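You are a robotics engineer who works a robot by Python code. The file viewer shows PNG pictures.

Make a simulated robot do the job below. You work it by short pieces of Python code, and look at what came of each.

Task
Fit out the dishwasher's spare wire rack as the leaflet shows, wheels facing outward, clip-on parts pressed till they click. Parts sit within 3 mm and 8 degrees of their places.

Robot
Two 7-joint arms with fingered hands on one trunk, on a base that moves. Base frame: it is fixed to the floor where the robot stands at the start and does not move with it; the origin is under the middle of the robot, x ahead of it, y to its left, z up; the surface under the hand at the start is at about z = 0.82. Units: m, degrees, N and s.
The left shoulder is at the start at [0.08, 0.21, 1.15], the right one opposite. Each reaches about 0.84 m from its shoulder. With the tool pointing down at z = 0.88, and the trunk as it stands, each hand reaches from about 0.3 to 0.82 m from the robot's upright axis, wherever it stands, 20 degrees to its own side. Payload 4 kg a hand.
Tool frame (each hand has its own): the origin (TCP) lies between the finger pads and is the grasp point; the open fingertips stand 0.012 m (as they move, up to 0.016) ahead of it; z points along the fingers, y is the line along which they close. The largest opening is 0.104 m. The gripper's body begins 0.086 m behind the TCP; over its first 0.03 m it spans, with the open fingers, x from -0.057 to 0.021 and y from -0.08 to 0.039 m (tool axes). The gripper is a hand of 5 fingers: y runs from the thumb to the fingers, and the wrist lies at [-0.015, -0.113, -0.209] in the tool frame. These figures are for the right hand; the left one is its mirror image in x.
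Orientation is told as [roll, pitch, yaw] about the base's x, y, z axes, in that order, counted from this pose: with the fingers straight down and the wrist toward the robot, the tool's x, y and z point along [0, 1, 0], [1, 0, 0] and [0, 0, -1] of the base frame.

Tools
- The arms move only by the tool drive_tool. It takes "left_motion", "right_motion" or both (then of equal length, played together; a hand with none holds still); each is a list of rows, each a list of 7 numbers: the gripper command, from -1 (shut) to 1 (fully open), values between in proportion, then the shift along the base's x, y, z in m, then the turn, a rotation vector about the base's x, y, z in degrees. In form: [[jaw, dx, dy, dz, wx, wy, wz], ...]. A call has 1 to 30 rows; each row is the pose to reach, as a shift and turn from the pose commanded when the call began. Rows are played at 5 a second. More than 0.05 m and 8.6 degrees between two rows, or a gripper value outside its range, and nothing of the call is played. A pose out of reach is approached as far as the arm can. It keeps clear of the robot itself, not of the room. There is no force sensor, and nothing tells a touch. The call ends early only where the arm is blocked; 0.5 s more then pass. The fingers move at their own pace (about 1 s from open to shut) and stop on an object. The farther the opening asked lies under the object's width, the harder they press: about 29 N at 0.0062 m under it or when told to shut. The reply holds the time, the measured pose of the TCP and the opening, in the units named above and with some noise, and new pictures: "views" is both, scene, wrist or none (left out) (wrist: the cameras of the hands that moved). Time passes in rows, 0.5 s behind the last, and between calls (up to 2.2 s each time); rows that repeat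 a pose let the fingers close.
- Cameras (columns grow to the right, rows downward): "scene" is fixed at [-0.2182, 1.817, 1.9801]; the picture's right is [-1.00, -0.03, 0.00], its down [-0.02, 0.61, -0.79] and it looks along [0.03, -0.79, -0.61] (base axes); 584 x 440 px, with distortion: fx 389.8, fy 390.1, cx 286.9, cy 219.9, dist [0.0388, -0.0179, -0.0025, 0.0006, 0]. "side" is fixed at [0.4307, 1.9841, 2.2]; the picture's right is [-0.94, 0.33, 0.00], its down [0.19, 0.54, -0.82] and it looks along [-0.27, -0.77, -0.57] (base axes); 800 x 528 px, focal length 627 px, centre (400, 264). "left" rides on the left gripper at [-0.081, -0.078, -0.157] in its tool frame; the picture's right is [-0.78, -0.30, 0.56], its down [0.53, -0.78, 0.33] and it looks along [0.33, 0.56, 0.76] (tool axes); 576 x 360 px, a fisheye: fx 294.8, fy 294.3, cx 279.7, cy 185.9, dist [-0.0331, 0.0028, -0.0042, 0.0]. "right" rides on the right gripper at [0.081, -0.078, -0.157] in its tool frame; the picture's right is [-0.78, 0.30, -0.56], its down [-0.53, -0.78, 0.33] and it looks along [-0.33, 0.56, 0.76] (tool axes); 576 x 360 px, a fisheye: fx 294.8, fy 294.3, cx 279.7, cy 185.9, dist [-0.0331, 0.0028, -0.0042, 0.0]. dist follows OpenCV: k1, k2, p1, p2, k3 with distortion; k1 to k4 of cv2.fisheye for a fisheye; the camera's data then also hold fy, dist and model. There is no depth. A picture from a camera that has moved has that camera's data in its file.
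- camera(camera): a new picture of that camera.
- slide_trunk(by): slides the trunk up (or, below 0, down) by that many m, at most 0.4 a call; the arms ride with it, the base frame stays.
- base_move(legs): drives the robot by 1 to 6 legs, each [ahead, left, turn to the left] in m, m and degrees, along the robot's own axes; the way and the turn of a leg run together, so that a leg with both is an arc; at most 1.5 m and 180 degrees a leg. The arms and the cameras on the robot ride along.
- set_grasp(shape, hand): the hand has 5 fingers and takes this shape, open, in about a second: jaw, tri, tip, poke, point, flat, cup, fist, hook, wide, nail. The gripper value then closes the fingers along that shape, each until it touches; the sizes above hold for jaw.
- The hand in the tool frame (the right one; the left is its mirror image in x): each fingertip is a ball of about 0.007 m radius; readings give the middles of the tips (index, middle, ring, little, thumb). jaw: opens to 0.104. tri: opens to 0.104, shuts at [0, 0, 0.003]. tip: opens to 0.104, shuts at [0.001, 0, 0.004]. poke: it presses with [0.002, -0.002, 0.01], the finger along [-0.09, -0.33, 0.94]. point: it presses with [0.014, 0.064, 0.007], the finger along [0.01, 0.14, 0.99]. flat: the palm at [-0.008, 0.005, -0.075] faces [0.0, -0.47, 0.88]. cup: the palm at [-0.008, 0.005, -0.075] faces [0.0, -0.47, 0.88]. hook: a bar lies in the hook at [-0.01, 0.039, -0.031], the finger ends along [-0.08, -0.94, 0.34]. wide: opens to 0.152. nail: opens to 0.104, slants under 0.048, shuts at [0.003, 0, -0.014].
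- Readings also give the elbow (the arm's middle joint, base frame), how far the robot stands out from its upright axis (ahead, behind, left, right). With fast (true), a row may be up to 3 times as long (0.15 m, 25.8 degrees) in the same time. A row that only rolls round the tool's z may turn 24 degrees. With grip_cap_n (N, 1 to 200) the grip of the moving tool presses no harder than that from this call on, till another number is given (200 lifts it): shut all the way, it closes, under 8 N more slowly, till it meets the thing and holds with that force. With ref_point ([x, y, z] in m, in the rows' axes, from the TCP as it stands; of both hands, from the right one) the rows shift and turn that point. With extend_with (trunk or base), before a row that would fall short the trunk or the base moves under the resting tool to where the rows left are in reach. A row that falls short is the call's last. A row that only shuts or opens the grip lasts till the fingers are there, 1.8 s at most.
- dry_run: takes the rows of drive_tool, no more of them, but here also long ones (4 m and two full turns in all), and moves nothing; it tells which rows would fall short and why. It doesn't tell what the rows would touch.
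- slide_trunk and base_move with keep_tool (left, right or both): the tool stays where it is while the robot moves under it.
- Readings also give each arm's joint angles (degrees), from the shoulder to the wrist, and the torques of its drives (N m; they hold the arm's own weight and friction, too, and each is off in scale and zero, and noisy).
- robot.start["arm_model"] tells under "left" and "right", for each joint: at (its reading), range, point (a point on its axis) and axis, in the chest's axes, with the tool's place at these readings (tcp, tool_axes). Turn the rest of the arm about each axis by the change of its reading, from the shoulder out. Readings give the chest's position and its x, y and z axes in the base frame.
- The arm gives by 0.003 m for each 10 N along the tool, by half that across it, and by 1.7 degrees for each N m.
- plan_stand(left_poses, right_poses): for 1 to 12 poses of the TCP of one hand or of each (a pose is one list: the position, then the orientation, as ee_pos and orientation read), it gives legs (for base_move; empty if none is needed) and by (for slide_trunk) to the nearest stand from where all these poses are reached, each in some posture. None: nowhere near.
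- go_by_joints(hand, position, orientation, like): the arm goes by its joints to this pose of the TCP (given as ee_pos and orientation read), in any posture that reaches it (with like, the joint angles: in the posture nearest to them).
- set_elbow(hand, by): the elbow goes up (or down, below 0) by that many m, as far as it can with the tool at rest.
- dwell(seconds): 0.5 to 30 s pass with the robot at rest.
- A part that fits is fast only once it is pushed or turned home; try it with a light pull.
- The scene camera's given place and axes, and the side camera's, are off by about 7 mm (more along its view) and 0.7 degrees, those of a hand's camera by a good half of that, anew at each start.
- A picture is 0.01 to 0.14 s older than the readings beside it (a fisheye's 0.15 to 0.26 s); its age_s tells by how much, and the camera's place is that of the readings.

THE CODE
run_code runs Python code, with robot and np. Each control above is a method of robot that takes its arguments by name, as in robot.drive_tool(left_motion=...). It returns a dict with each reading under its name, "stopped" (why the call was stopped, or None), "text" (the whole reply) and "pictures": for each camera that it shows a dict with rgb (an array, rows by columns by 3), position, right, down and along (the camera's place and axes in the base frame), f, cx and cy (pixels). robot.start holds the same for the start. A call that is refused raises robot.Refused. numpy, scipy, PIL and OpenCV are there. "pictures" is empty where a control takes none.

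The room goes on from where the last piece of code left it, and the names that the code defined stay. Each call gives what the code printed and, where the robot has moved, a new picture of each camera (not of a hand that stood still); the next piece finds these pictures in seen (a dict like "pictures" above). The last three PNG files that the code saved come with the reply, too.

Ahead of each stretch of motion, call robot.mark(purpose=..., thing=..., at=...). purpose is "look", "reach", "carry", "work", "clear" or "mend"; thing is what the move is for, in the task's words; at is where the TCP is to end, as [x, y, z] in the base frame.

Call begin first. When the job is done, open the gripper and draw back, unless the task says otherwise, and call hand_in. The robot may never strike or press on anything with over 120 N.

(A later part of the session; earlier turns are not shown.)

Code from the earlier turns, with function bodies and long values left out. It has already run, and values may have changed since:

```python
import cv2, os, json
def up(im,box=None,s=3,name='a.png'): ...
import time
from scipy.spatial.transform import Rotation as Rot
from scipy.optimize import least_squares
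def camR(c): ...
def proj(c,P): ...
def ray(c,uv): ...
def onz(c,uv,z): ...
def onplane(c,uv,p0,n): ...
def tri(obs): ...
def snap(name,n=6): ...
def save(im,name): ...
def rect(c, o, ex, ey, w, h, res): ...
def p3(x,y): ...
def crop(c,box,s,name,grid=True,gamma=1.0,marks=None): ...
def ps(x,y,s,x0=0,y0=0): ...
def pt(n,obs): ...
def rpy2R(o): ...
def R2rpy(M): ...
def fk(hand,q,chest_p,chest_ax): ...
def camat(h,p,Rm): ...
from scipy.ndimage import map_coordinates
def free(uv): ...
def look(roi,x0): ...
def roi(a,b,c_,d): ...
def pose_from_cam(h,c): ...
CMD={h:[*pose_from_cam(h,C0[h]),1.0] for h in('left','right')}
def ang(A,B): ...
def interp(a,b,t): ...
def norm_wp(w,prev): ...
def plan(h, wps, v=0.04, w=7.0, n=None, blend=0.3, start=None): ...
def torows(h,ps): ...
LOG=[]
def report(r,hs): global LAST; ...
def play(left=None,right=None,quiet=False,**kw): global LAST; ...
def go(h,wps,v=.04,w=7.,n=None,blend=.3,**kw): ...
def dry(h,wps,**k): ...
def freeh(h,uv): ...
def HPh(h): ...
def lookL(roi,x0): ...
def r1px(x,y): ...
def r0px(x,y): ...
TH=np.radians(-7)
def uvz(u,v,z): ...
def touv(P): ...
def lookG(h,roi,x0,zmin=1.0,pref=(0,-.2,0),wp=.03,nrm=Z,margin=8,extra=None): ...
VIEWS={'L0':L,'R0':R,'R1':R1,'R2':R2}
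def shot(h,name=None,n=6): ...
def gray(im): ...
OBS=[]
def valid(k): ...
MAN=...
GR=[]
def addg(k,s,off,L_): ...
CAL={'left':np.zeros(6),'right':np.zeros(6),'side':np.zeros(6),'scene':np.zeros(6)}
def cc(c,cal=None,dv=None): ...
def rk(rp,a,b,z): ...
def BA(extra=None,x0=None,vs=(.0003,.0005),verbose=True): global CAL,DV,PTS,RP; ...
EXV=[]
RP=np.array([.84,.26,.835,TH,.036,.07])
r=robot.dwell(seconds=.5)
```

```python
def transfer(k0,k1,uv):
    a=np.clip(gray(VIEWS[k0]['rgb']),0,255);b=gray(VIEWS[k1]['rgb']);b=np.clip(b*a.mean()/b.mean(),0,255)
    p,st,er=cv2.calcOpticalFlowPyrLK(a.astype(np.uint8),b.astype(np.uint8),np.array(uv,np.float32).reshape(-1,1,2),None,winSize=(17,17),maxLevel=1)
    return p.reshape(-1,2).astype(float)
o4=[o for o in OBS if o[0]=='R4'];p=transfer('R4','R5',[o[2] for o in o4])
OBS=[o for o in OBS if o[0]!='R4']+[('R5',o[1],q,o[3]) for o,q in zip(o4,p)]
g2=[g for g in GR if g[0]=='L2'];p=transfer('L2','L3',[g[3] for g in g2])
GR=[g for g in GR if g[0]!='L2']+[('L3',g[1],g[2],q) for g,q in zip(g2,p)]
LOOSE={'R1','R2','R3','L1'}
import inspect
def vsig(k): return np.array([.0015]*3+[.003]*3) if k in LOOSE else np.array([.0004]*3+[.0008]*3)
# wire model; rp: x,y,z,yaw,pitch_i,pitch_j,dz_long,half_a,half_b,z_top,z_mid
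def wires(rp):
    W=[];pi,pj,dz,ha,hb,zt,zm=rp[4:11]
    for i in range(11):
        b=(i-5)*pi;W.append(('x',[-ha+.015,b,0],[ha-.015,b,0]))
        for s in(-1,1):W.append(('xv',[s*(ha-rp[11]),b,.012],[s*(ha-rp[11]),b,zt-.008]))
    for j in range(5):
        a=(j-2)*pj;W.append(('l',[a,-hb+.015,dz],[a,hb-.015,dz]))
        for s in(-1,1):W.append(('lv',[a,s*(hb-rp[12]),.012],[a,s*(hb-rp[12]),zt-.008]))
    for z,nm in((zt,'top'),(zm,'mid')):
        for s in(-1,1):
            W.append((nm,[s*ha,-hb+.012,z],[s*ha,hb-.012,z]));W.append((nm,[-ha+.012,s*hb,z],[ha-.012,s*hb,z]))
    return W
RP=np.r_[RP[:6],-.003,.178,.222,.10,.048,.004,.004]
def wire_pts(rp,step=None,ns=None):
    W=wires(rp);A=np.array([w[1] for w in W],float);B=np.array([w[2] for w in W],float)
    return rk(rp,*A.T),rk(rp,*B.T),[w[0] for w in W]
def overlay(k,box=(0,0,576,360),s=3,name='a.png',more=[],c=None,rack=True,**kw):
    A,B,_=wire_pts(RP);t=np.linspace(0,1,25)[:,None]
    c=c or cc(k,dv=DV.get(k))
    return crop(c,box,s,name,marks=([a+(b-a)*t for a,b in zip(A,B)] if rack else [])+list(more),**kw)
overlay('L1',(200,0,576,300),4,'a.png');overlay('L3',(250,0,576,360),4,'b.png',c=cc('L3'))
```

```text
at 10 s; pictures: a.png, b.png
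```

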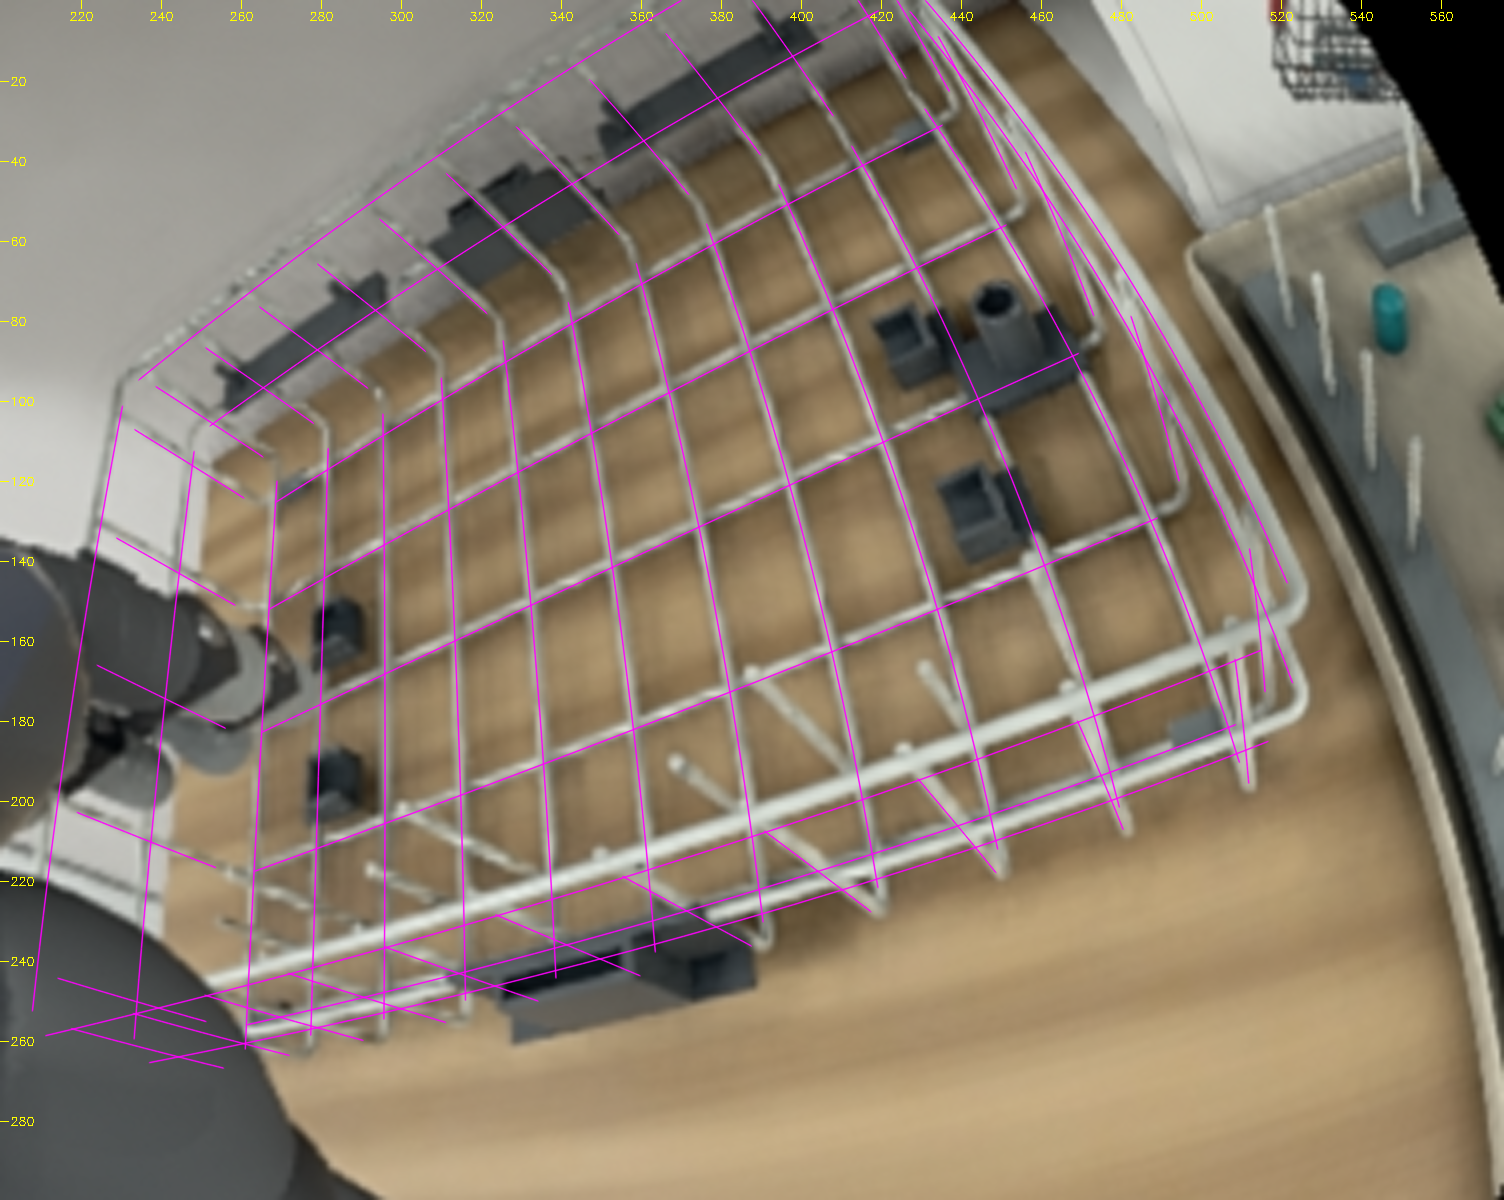

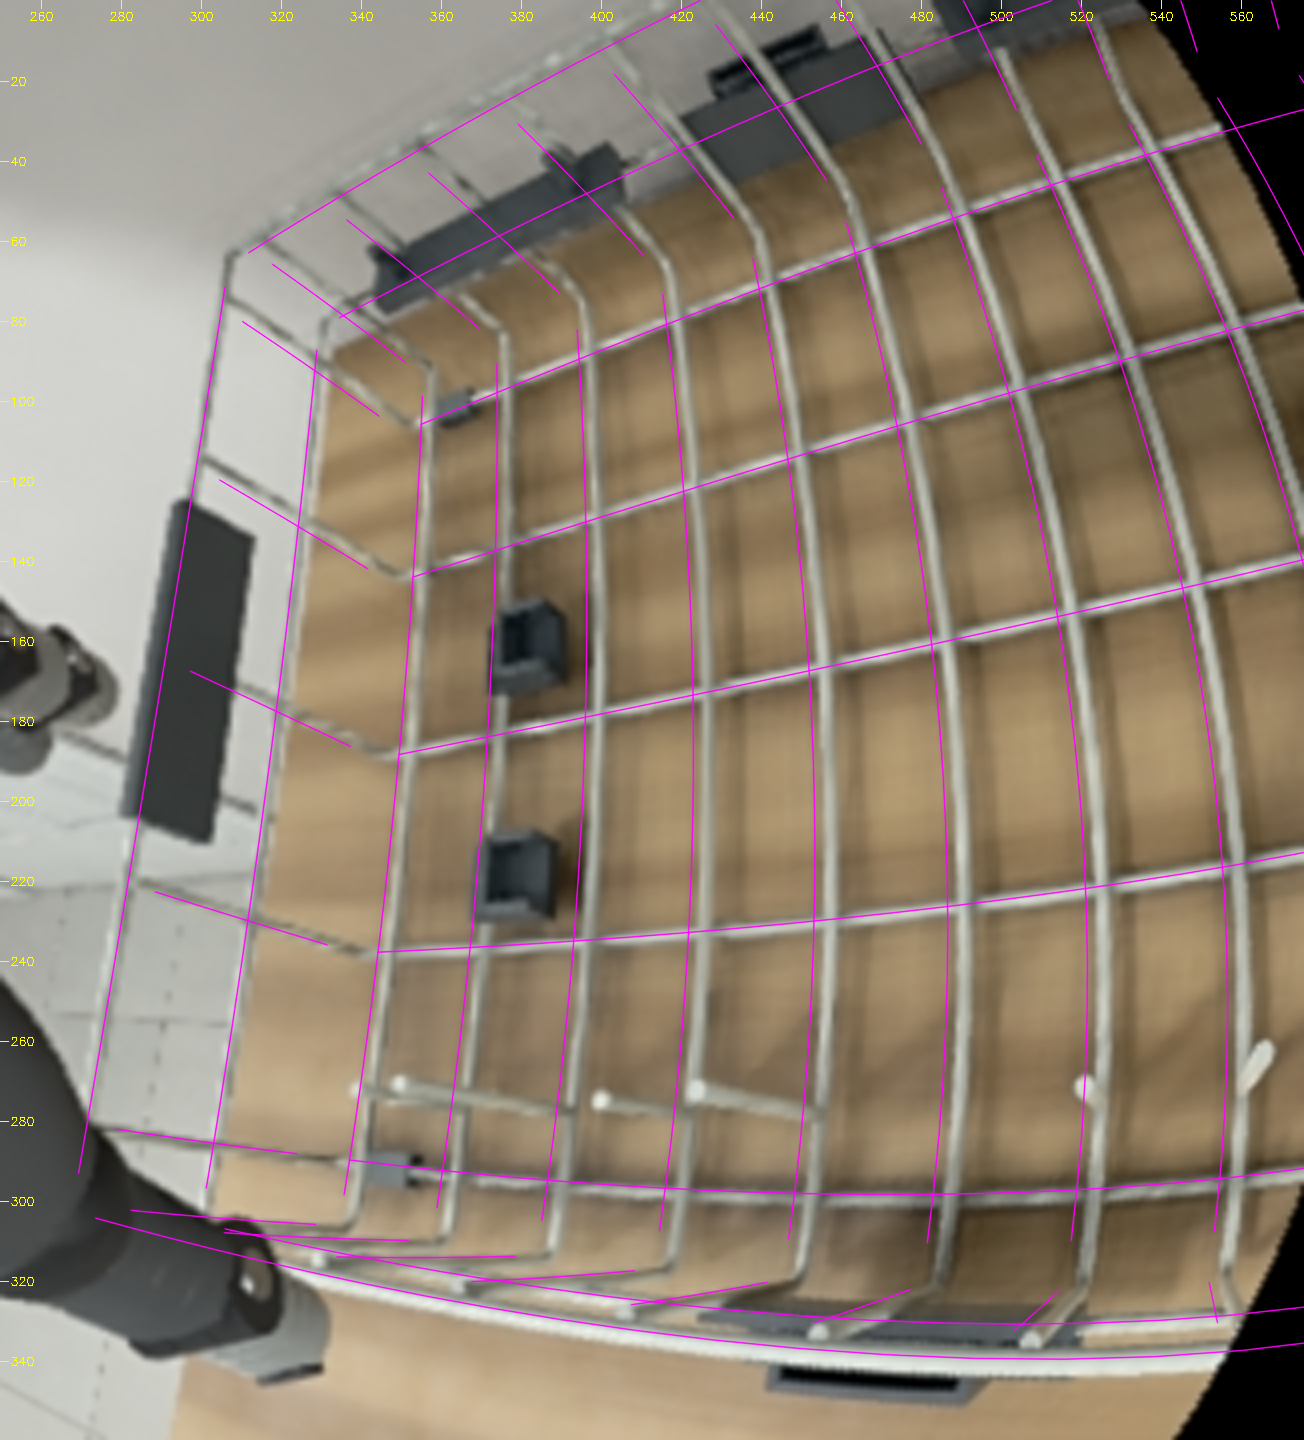

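```python
def ridge_obs(c,rp,sr=3.,step=.008,mask=None,kinds=None,thr=7):
    im=c['rgb'].astype(np.float32);im=im*120/im.mean()
    F=im[...,2]*1.0-0.35*im[...,0]   # wire against wood
    A,B,kn=wire_pts(rp);out=[]
    offs=np.arange(-sr-5,sr+5.01,.25)
    for w,(a,b) in enumerate(zip(A,B)):
        if kinds and kn[w] not in kinds: continue
        n=max(int(np.linalg.norm(b-a)/step),2);t=(np.arange(n)+.5)/n
        P=a+(b-a)*t[:,None];uv=proj(c,P);d=proj(c,P+(b-a)/np.linalg.norm(b-a)*.001)-uv;ln=np.linalg.norm(d,axis=1);d/=ln[:,None];nr=d[:,::-1]*[1,-1]
        H,Wd=F.shape
        ok=(uv[:,0]>6)&(uv[:,0]<Wd-7)&(uv[:,1]>6)&(uv[:,1]<H-7)&(((P-c['position'])@c['along'])>0.03)
        if c['hand'] in('left','right'): ok&=(freeh(c['hand'],uv)>4)
        if mask is not None: ok&=mask(uv,P)
        dist=np.linalg.norm(P-c['position'],axis=1);ok&=ln>.3*c['f']*.001/dist
        for i in np.where(ok)[0]:
            pr=np.mean([map_coordinates(F,[uv[i,1]+offs*nr[i,1]+s*d[i,1],uv[i,0]+offs*nr[i,0]+s*d[i,0]],order=1,mode='nearest') for s in(-2,-1,0,1,2)],0)
            wd=max(.002*c['f']/dist[i],.8);k=int(round(min(wd+1.6,4.5)/.25))
            ps_=cv2.GaussianBlur(pr[:,None],(1,0),sigmaX=.1,sigmaY=wd*.6/.25)[:,0]
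            idx=np.where(np.abs(offs)<=sr)[0];resp=ps_[idx]-np.maximum(ps_[idx-k],ps_[idx+k])
            r2=ps_[idx]-.5*(ps_[idx-k]+ps_[idx+k]);m=r2.argmax()
            if m in(0,len(idx)-1) or resp[m]<thr or resp[m]<.6*r2[m]:continue
            o=offs[idx[m]]+.25*(r2[m-1]-r2[m+1])/(2*(r2[m-1]-2*r2[m]+r2[m+1]))
            out.append((w,t[i],*(uv[i]+o*nr[i]),*nr[i]))
    return np.array(out)
def ridge_res(c,rp,ro,AB=None):
    A,B=AB if AB is not None else wire_pts(rp)[:2];w=ro[:,0].astype(int);P=A[w]+(B[w]-A[w])*ro[:,1:2]
    return ((proj(c,P)-ro[:,2:4])*ro[:,4:6]).sum(1)
RO={}
def ex(cs,rp,info):
    AB=wire_pts(rp)[:2];out=[]
    for k,ro in RO.items():
        e=ridge_res(cs[k],rp,ro,AB);out.append(e/.6);info[k+'r']=(len(e),round(float(np.median(np.abs(e))),2))
    return out+[(rp[11:13]-.004)/.002]
def BA(extra=ex,verbose=True,useg=True):
    global CAL,PTS,RP,DV
    ids=sorted({o[1] for o in OBS});ix={n:i for i,n in enumerate(ids)}
    vn=sorted({o[0] for o in OBS}|{g[0] for g in GR}|set(RO));vi={n:i for i,n in enumerate(vn)}
    byv={k:(np.array([ix[o[1]] for o in OBS if o[0]==k],int),np.array([o[2] for o in OBS if o[0]==k]).reshape(-1,2),np.array([o[3] for o in OBS if o[0]==k])) for k in vn}
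    gv={k:(np.array([g[1] for g in GR if g[0]==k]),np.array([g[2] for g in GR if g[0]==k]),np.array([g[3] for g in GR if g[0]==k])) for k in vn}
    sg_=np.array([vsig(k) for k in vn])
    def f(x,ret=False):
        cal={'left':x[:6],'right':x[6:12],'side':CAL['side'],'scene':CAL['scene']};rp=x[12:12+len(RP)];dv=x[12+len(RP):].reshape(-1,6)
        cs={k:cc(k,cal,dv[vi[k]]) for k in vn}
        A=np.zeros((len(ids),3,3));b=np.zeros((len(ids),3))
        for k in vn:
            i,uv,sg=byv[k]
            if len(i)==0:continue
            d=ray(cs[k],uv);M=(np.eye(3)-d[:,:,None]*d[:,None,:])/(sg**2)[:,None,None];A[i]+=M;b[i]+=M@cs[k]['position']
        P=np.linalg.solve(A,b[...,None])[...,0]
        res=[];info={}
        for k in vn:
            i,uv,sg=byv[k]
            if len(i): e=proj(cs[k],P[i])-uv;res.append((e/sg[:,None]).ravel());info[k]=round(float(np.sqrt((e**2).mean())),2)
            gi,gj,guv=gv[k]
            if len(gi) and useg: e=proj(cs[k],rk(rp,(gj-2)*rp[5],(gi-5)*rp[4],rp[6]/2))-guv;res.append(e.ravel()/.7);info[k+'g']=round(float(np.sqrt((e**2).mean())),2)
        if extra: res+=extra(cs,rp,info)
        e=np.concatenate(res);e=np.sign(e)*np.sqrt(np.log1p(e*e/1.5))*np.sqrt(1.5)
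        if ret:return P,info,dv
        return np.r_[e,x[:12]/np.tile([.004]*3+[.008]*3,2),(dv/sg_).ravel()]
    x=np.r_[CAL['left'],CAL['right'],RP,np.concatenate([DV.get(k,np.zeros(6)) for k in vn])]
    r=least_squares(f,x,x_scale=.001,max_nfev=25,diff_step=None)
    P,info,dv=f(r.x,True);PTS=dict(zip(ids,P));CAL['left']=r.x[:6];CAL['right']=r.x[6:12];RP=r.x[12:12+len(RP)];DV=dict(zip(vn,dv))
    sd=np.sqrt(np.diag(np.linalg.pinv(r.jac.T@r.jac)))
    if verbose:
        for h,o in(('left',0),('right',6)): print(h,(CAL[h][:3]*1e3).round(2),np.degrees(CAL[h][3:]).round(2),'sd',(sd[o:o+3]*1e3).round(2),np.degrees(sd[o+3:o+6]).round(2))
        print('rack',RP.round(4),np.degrees(RP[3]),(sd[12:12+len(RP)]*1e3).round(2));print(info)
        print({k:(np.r_[v[:3]*1e3,np.degrees(v[3:])]).round(2).tolist() for k,v in DV.items()})
t=time.time()
RP[7]=.176;RP[9]=.104;RP[10]=.05
BA(extra=None,verbose=False)
for sr in(3.5,2,1.5):
    RO={k:ridge_obs(cc(k,dv=DV[k]),RP,sr) for k in('L0','L1','L3','R0','R3','R5')}
    RO={k:v for k,v in RO.items() if len(v)>10}
    BA(verbose=sr<1.6,useg=sr>3)
print(time.time()-t)
overlay('L1',(200,0,576,300),4,'a.png');overlay('L3',(250,0,576,360),4,'b.png');overlay('R3',(0,0,140,170),6,'c.png')
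```

```text
code25:64: RuntimeWarning: invalid value encountered in sqrt
  sd=np.sqrt(np.diag(np.linalg.pinv(r.jac.T@r.jac)))
left [-2.29 -0.91  4.05] [-0.33  0.29  0.03] sd [2.75 2.16 1.63] [0.22 0.2  0.17]
right [ 0.08  1.61 -1.03] [-0.15  0.01  0.11] sd [1.62 2.08 2.02] [0.12 0.16 0.17]
rack [ 4.17300e-01 -7.23540e+00  1.51228e+01 -6.12000e-02  3.99000e-02
  1.50000e-03 -3.84613e+01 -2.40680e+00  1.05484e+01 -1.97910e+00
 -1.42685e+01  4.00000e-03  4.00000e-03] -3.504992327274482 [1.6629400e+04 1.1055826e+05 2.6034138e+05 1.3233800e+03           nan
 1.5770000e+01 9.9013530e+04 4.6792720e+04 1.5001349e+05 8.1380000e+01
 2.6090926e+05 2.0000000e+00 2.0000000e+00]
{'L0': 0.17, 'L1': 0.1, 'R0': 0.13, 'R1': 0.05, 'R2': 0.09, 'R3': 0.14, 'R5': 0.13, 'R0r': (93, 0.07), 'R3r': (26, 0.27)}
{'L0': [-0.03, 0.04, 0.07, 0.0, 0.0, -0.0], 'L1': [0.05, -0.75, -0.39, -0.07, -0.02, 0.04], 'L3': [-0.0, -0.0, 0.0, 0.0, -0.0, -0.0], 'R0': [0.02, -0.05, -0.04, 0.03, -0.0, -0.05], 'R1': [-0.37, 1.27, 0.76, 0.05, 0.03, 0.06], 'R2': [0.1, -0.61, 0.14, -0.05, 0.07, -0.03], 'R3': [0.16, -0.81, -1.6, -0.01, -0.02, -0.07], 'R5': [-0.02, 0.08, 0.08, -0.03, -0.0, 0.06]}
80.376149892807
at 10 s; pictures: a.png, b.png, c.png
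```

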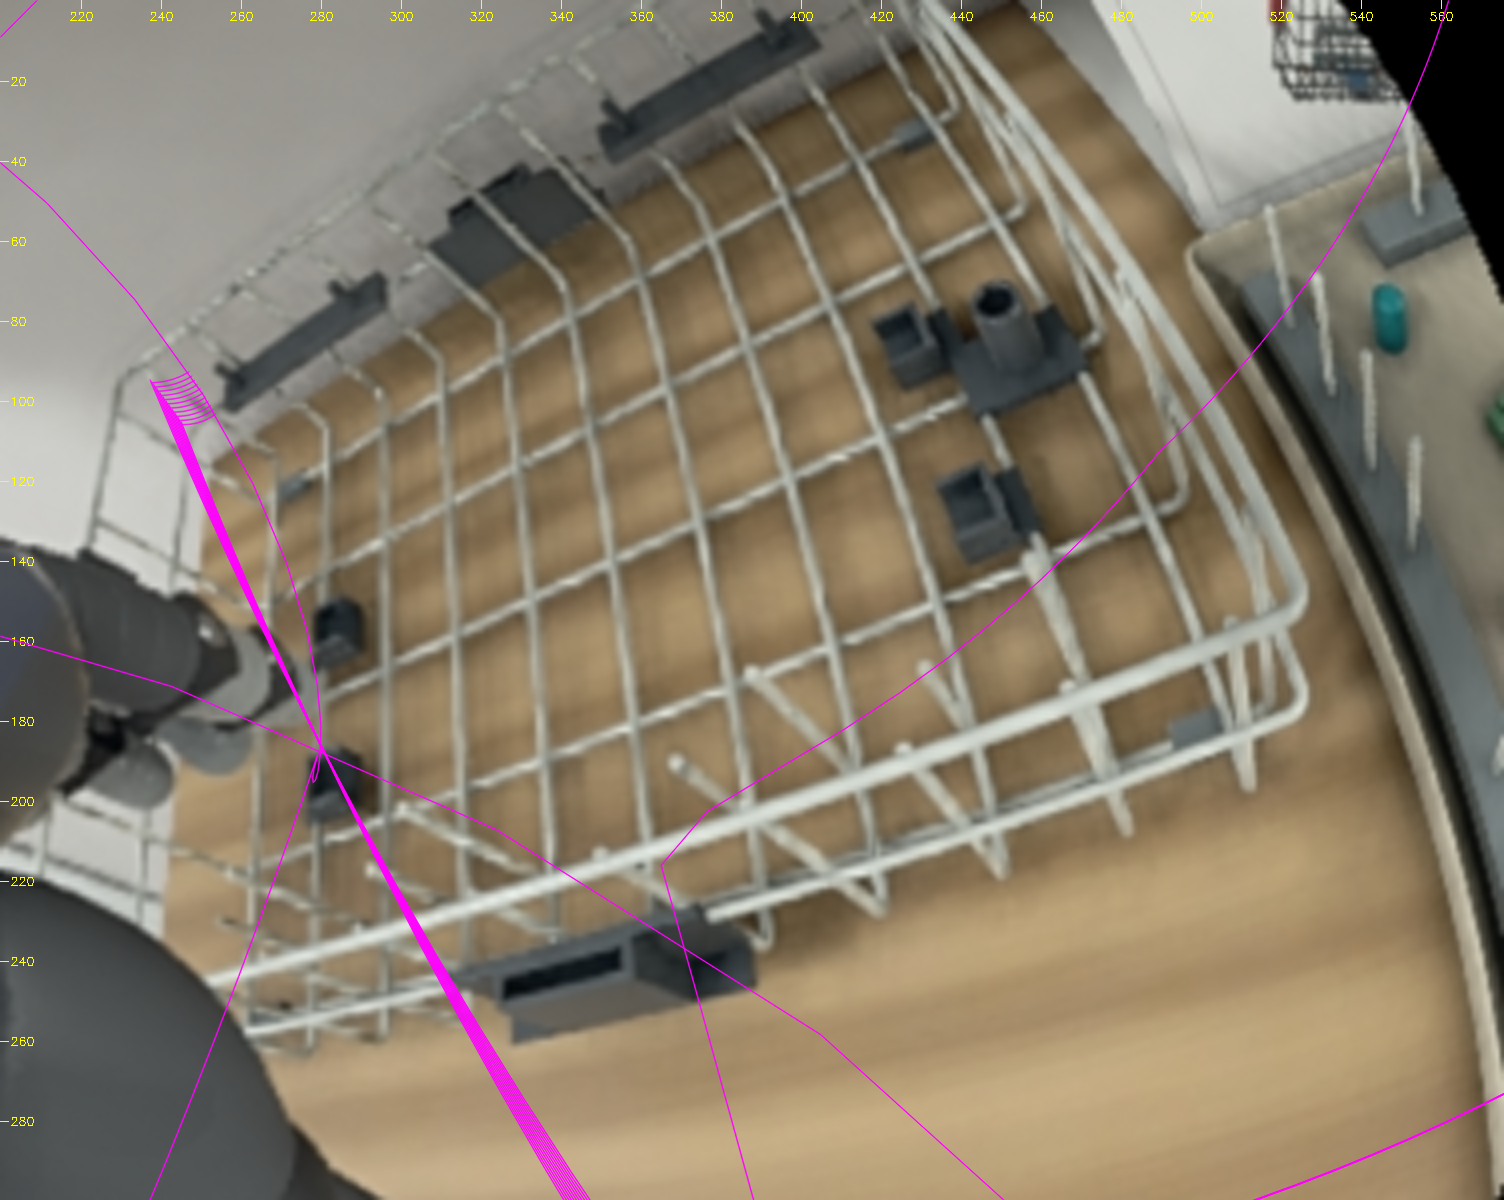

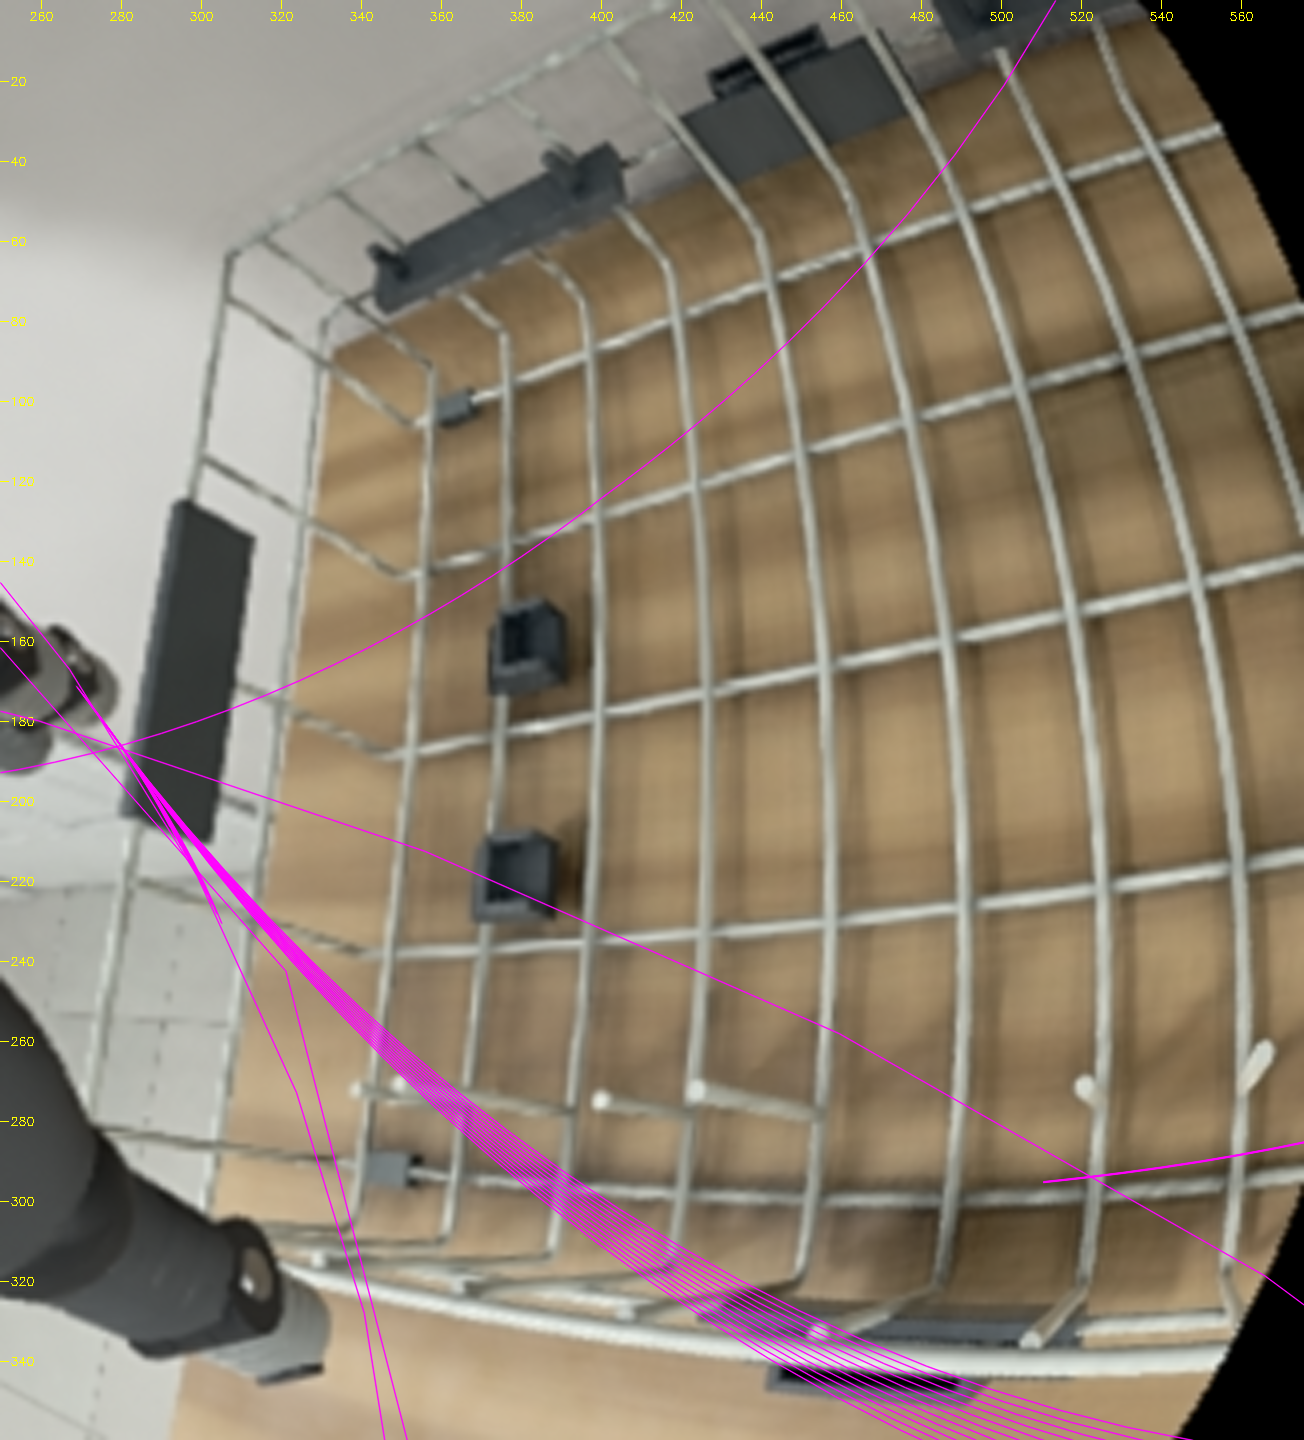

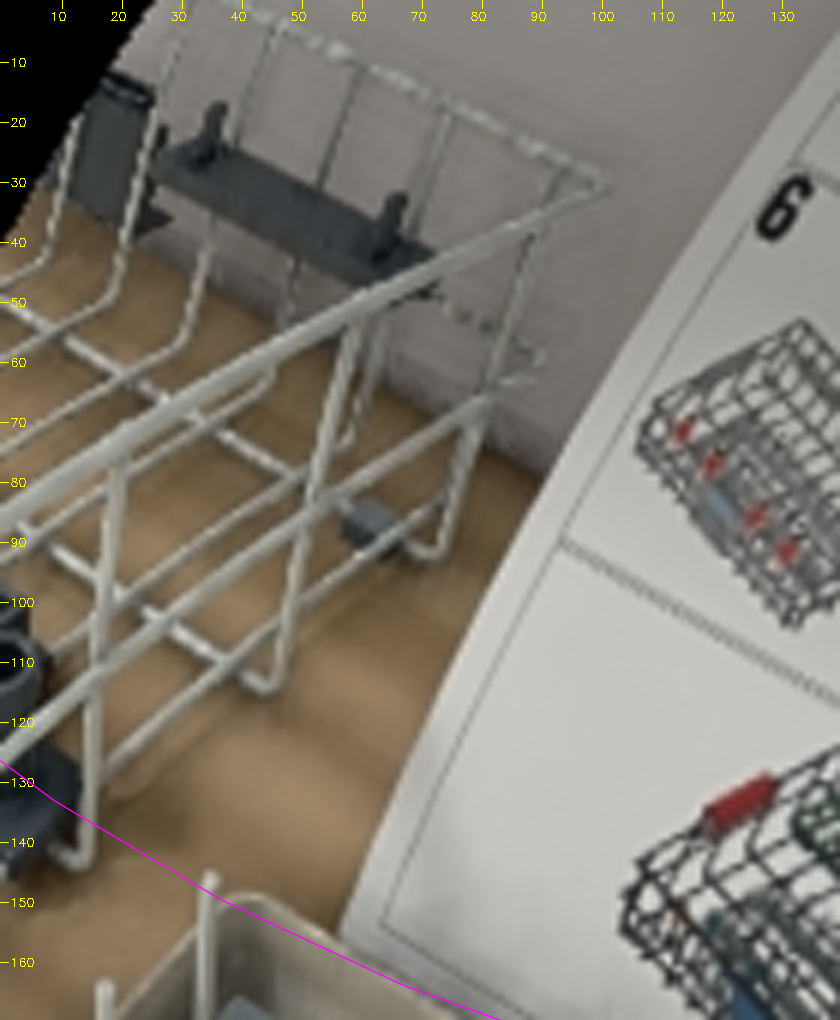

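```python
RP0=np.array([.8419,.272,.8248,-.1101,.0408,.0753,-.003,.176,.222,.104,.05,.004,.004]);RPS=np.array([.02,.02,.02,.05,.002,.003,.002,.005,.005,.005,.005,.002,.002])
def BA(extra=ex,verbose=True,useg=True,it=5):
    global CAL,PTS,RP,DV
    ids=sorted({o[1] for o in OBS});ix={n:i for i,n in enumerate(ids)}
    vn=sorted({o[0] for o in OBS}|{g[0] for g in GR}|set(RO));vi={n:i for i,n in enumerate(vn)}
    byv={k:(np.array([ix[o[1]] for o in OBS if o[0]==k],int),np.array([o[2] for o in OBS if o[0]==k]).reshape(-1,2),np.array([o[3] for o in OBS if o[0]==k])) for k in vn}
    gv={k:(np.array([g[1] for g in GR if g[0]==k]),np.array([g[2] for g in GR if g[0]==k]),np.array([g[3] for g in GR if g[0]==k])) for k in vn}
    sg_=np.array([vsig(k) for k in vn])
    def f(x,ret=False):
        cal={'left':x[:6],'right':x[6:12],'side':CAL['side'],'scene':CAL['scene']};rp=x[12:12+len(RP)];dv=x[12+len(RP):].reshape(-1,6)
        cs={k:cc(k,cal,dv[vi[k]]) for k in vn}
        A=np.zeros((len(ids),3,3));b=np.zeros((len(ids),3))
        for k in vn:
            i,uv,sg=byv[k]
            if len(i)==0:continue
            d=ray(cs[k],uv);M=(np.eye(3)-d[:,:,None]*d[:,None,:])/(sg**2)[:,None,None];A[i]+=M;b[i]+=M@cs[k]['position']
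        P=np.linalg.solve(A,b[...,None])[...,0]
        res=[];info={}
        for k in vn:
            i,uv,sg=byv[k]
            if len(i): e=proj(cs[k],P[i])-uv;res.append((e/sg[:,None]).ravel());info[k]=round(float(np.sqrt((e**2).mean())),2)
            gi,gj,guv=gv[k]
            if len(gi) and useg: e=proj(cs[k],rk(rp,(gj-2)*rp[5],(gi-5)*rp[4],rp[6]/2))-guv;res.append(e.ravel()/.7);info[k+'g']=round(float(np.sqrt((e**2).mean())),2)
        if extra: res+=extra(cs,rp,info)
        if ret:return P,info,dv
        return np.concatenate(res),np.r_[x[:12]/np.tile([.004]*3+[.008]*3,2),(dv/sg_).ravel(),(rp-RP0)/RPS]
    x=np.r_[CAL['left'],CAL['right'],RP,np.concatenate([DV.get(k,np.zeros(6)) for k in vn])]
    for n_ in range(it):
        e,pr=f(x);r0=np.r_[e,pr];J=np.array([(np.concatenate(f(x+np.eye(len(x))[i]*1e-6))-r0)/1e-6 for i in range(len(x))]).T
        for m_ in range(6):
            dx=np.zeros(len(x)) if m_==0 else dx
            rr=r0+J@dx;w=np.r_[1/(1+(rr[:len(e)]/1.5)**2),np.ones(len(pr))];H=J.T@(J*w[:,None]);dx=-np.linalg.solve(H,J.T@(w*r0))
        x=x+dx
        if np.abs(dx).max()<3e-5:break
    P,info,dv=f(x,True);PTS=dict(zip(ids,P));CAL['left']=x[:6];CAL['right']=x[6:12];RP=x[12:12+len(RP)];DV=dict(zip(vn,dv))
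    sd=np.sqrt(np.diag(np.linalg.inv(H)))
    if verbose:
        for h,o in(('left',0),('right',6)): print(h,(CAL[h][:3]*1e3).round(2),np.degrees(CAL[h][3:]).round(2),'sd',(sd[o:o+3]*1e3).round(2),np.degrees(sd[o+3:o+6]).round(2))
        print('rack',RP.round(4),np.degrees(RP[3]),(sd[12:12+len(RP)]*1e3).round(2));print(info)
        print({k:(np.r_[v[:3]*1e3,np.degrees(v[3:])]).round(2).tolist() for k,v in DV.items()})
np.set_printoptions(suppress=True,linewidth=160)
RP=RP0.copy();DV={};RO={};t=time.time()
BA(extra=None,verbose=True)
for sr in(3.5,2,1.5):
    RO={k:ridge_obs(cc(k,dv=DV[k]),RP,sr) for k in('L0','L1','L3','R0','R3','R5')}
    RO={k:v for k,v in RO.items() if len(v)>10}
    BA(verbose=sr<1.6,useg=sr>3)
print(time.time()-t)
overlay('L1',(200,0,576,300),4,'a.png');overlay('L3',(250,0,576,360),4,'b.png');overlay('R3',(0,0,140,170),6,'c.png')
```

```text
left [-3.25 -2.41  4.69] [-0.17  0.1  -0.07] sd [2.39 1.94 1.17] [0.12 0.12 0.12]
right [ 0.13  2.02 -0.47] [-0.12  0.02  0.16] sd [1.49 1.95 1.85] [0.11 0.14 0.11]
rack [ 0.8388  0.2653  0.8307 -0.1121  0.04    0.0739 -0.003   0.176   0.222   0.104   0.05    0.004   0.004 ] -6.422316433079484 [2.57 1.78 3.41 2.22 0.24 0.48 2.   5.   5.   5.   5.   2.   2.  ]
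{'L0': 0.18, 'L0g': 0.34, 'L1': 0.01, 'L1g': 0.28, 'L3g': 0.48, 'R0': 0.13, 'R1': 0.05, 'R2': 0.09, 'R3': 0.14, 'R5': 0.13}
{'L0': [0.08, 0.1, 0.07, 0.01, -0.01, -0.0], 'L1': [0.79, -0.88, -0.2, -0.16, -0.08, -0.11], 'L3': [-0.17, -0.06, -0.01, 0.0, 0.01, 0.01], 'R0': [0.05, -0.12, -0.0, 0.03, -0.01, -0.06], 'R1': [-0.58, 1.34, 0.66, 0.05, 0.03, 0.09], 'R2': [-0.04, -0.24, -0.1, -0.06, 0.07, -0.01], 'R3': [0.13, -0.79, -1.7, 0.01, -0.02, -0.06], 'R5': [-0.02, 0.11, 0.08, -0.03, 0.0, 0.06]}
left [-1.92 -1.39  3.81] [-0.15  0.1   0.04] sd [1.66 1.3  1.01] [0.07 0.06 0.07]
right [ 0.92  2.57 -0.94] [-0.08  0.1   0.28] sd [1.08 1.74 1.41] [0.08 0.08 0.08]
rack [ 0.8396  0.2638  0.8302 -0.108   0.0398  0.0746 -0.0039  0.1753  0.217   0.1027  0.0503  0.0027  0.003 ] -6.187597552290327 [1.32 1.25 2.19 1.47 0.1  0.18 0.22 0.43 0.52 0.33 0.3  0.16 0.16]
{'L0': 0.17, 'L1': 0.15, 'R0': 0.13, 'R1': 0.05, 'R2': 0.09, 'R3': 0.13, 'R5': 0.14, 'L0r': (319, 0.12), 'L1r': (708, 0.11), 'L3r': (568, 0.09), 'R0r': (229, 0.15), 'R3r': (144, 0.12), 'R5r': (17, 0.16)}
{'L0': [0.03, 0.12, 0.01, 0.02, 0.02, 0.01], 'L1': [0.22, -1.09, 0.44, -0.06, -0.16, -0.04], 'L3': [-0.07, -0.06, -0.0, -0.02, -0.01, -0.0], 'R0': [0.13, -0.25, -0.0, 0.04, -0.02, -0.05], 'R1': [-0.61, 1.39, 1.06, -0.01, 0.04, 0.09], 'R2': [0.1, -0.26, -0.06, -0.09, 0.11, -0.03], 'R3': [0.27, -0.4, -1.64, -0.06, 0.03, -0.08], 'R5': [-0.1, 0.22, 0.04, -0.03, 0.0, 0.06]}
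9.312819242477417
at 10 s; pictures: a.png, b.png, c.png
```

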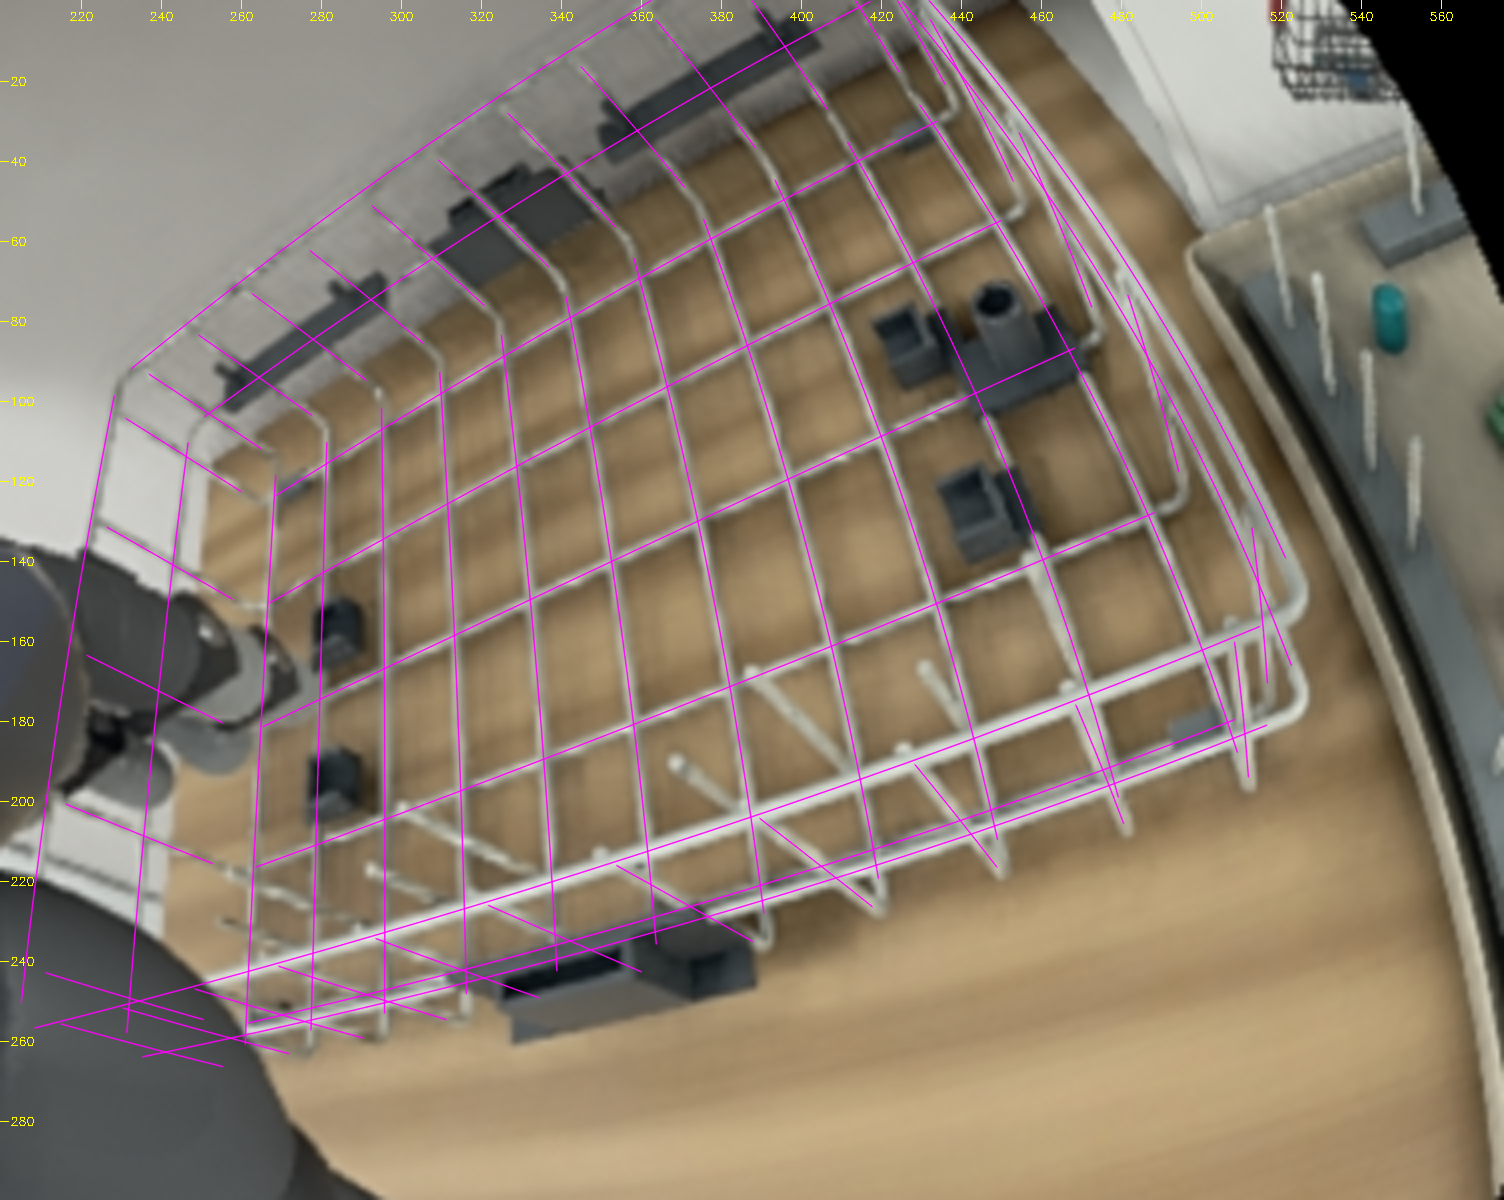

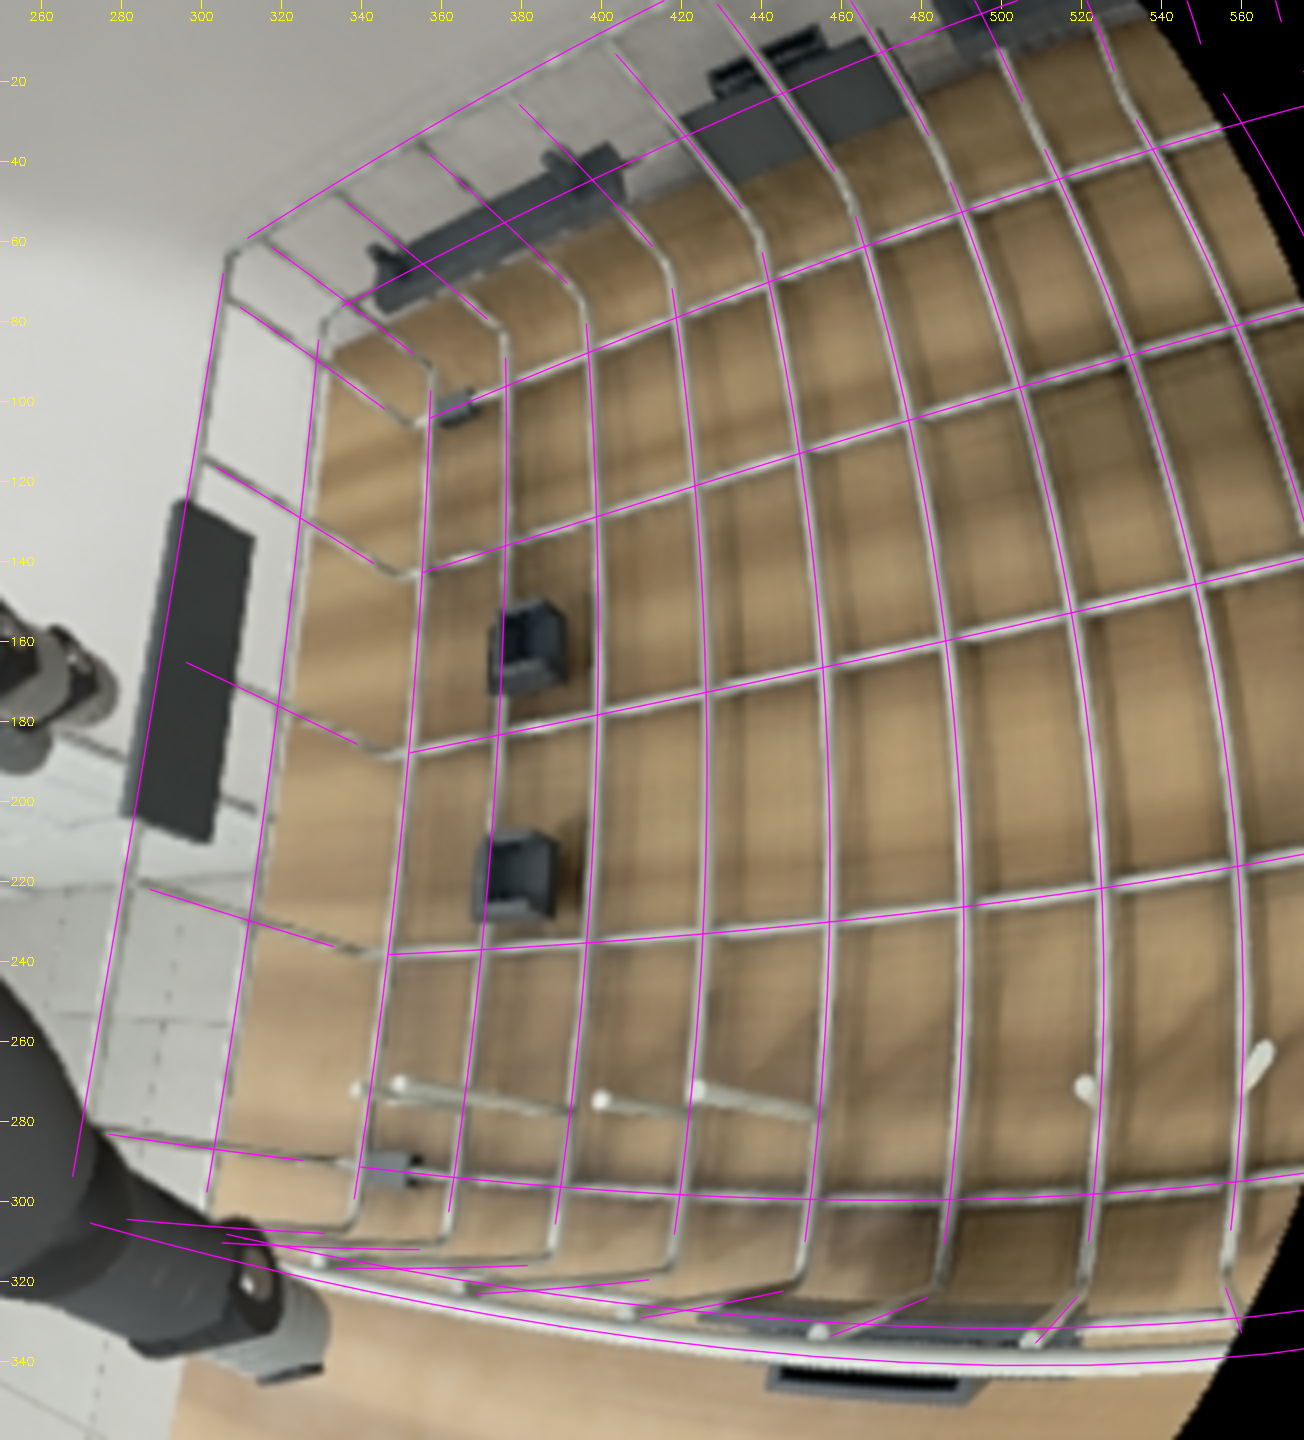

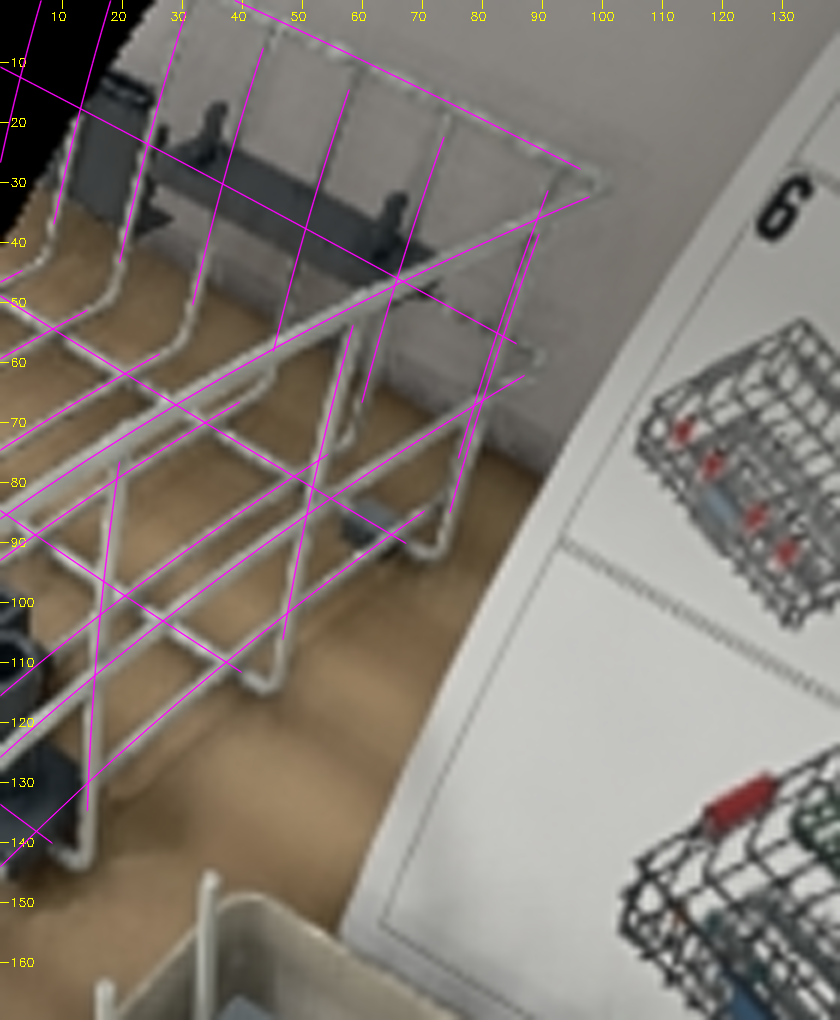

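```python
RP0[4]=.04;RP0[5]=.075;RPS[4]=.00003;RPS[5]=.0001
for sr in(1.5,):
    RO={k:ridge_obs(cc(k,dv=DV[k]),RP,sr) for k in('L0','L1','L3','R0','R3','R5')}
    BA(useg=False)
def K(k): return cc(k,dv=DV.get(k))
def tork(P,rp=None):
    rp=RP if rp is None else rp
    d=np.asarray(P)-rp[:3];c_,s_=np.cos(rp[3]),np.sin(rp[3]);return np.stack([c_*d[...,0]+s_*d[...,1],-s_*d[...,0]+c_*d[...,1],d[...,2]],-1)
def RK(a,b,z): return rk(RP,a,b,z)
crop(K('L1'),(300,205,400,275),12,'a.png',gamma=.6);crop(K('L3'),(330,0,500,90),9,'b.png',gamma=.6);crop(K('L1'),(240,0,420,115),9,'c.png',gamma=.6)
```

```text
left [-0.22 -1.41  4.47] [-0.17  0.1   0.02] sd [1.37 1.29 0.94] [0.07 0.06 0.07]
right [0.84 4.35 0.66] [-0.07  0.05  0.26] sd [1.08 1.43 1.1 ] [0.08 0.08 0.08]
rack [ 0.8408  0.2635  0.8272 -0.1083  0.04    0.0749 -0.0039  0.1761  0.2179  0.1032  0.0506  0.0028  0.0031] -6.207613895097752 [1.14 1.25 1.48 1.46 0.03 0.07 0.21 0.17 0.18 0.23 0.26 0.17 0.16]
{'L0': 0.17, 'L1': 0.16, 'R0': 0.13, 'R1': 0.05, 'R2': 0.09, 'R3': 0.13, 'R5': 0.13, 'L0r': (319, 0.12), 'L1r': (707, 0.11), 'L3r': (566, 0.09), 'R0r': (228, 0.15), 'R3r': (143, 0.11), 'R5r': (17, 0.09)}
{'L0': [0.12, 0.17, -0.1, 0.02, 0.02, 0.0], 'L1': [0.21, -0.76, 0.33, -0.06, -0.16, -0.04], 'L3': [-0.13, -0.13, 0.13, -0.02, -0.01, 0.0], 'R0': [0.28, -0.15, -0.19, 0.03, -0.02, -0.06], 'R1': [-1.02, 1.19, 1.32, -0.02, 0.03, 0.09], 'R2': [-0.26, -0.17, -0.24, -0.1, 0.11, -0.02], 'R3': [0.28, -0.39, -1.65, -0.06, 0.01, -0.08], 'R5': [-0.21, 0.15, 0.24, -0.02, 0.01, 0.06]}
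at 10 s; pictures: a.png, b.png, c.png
```

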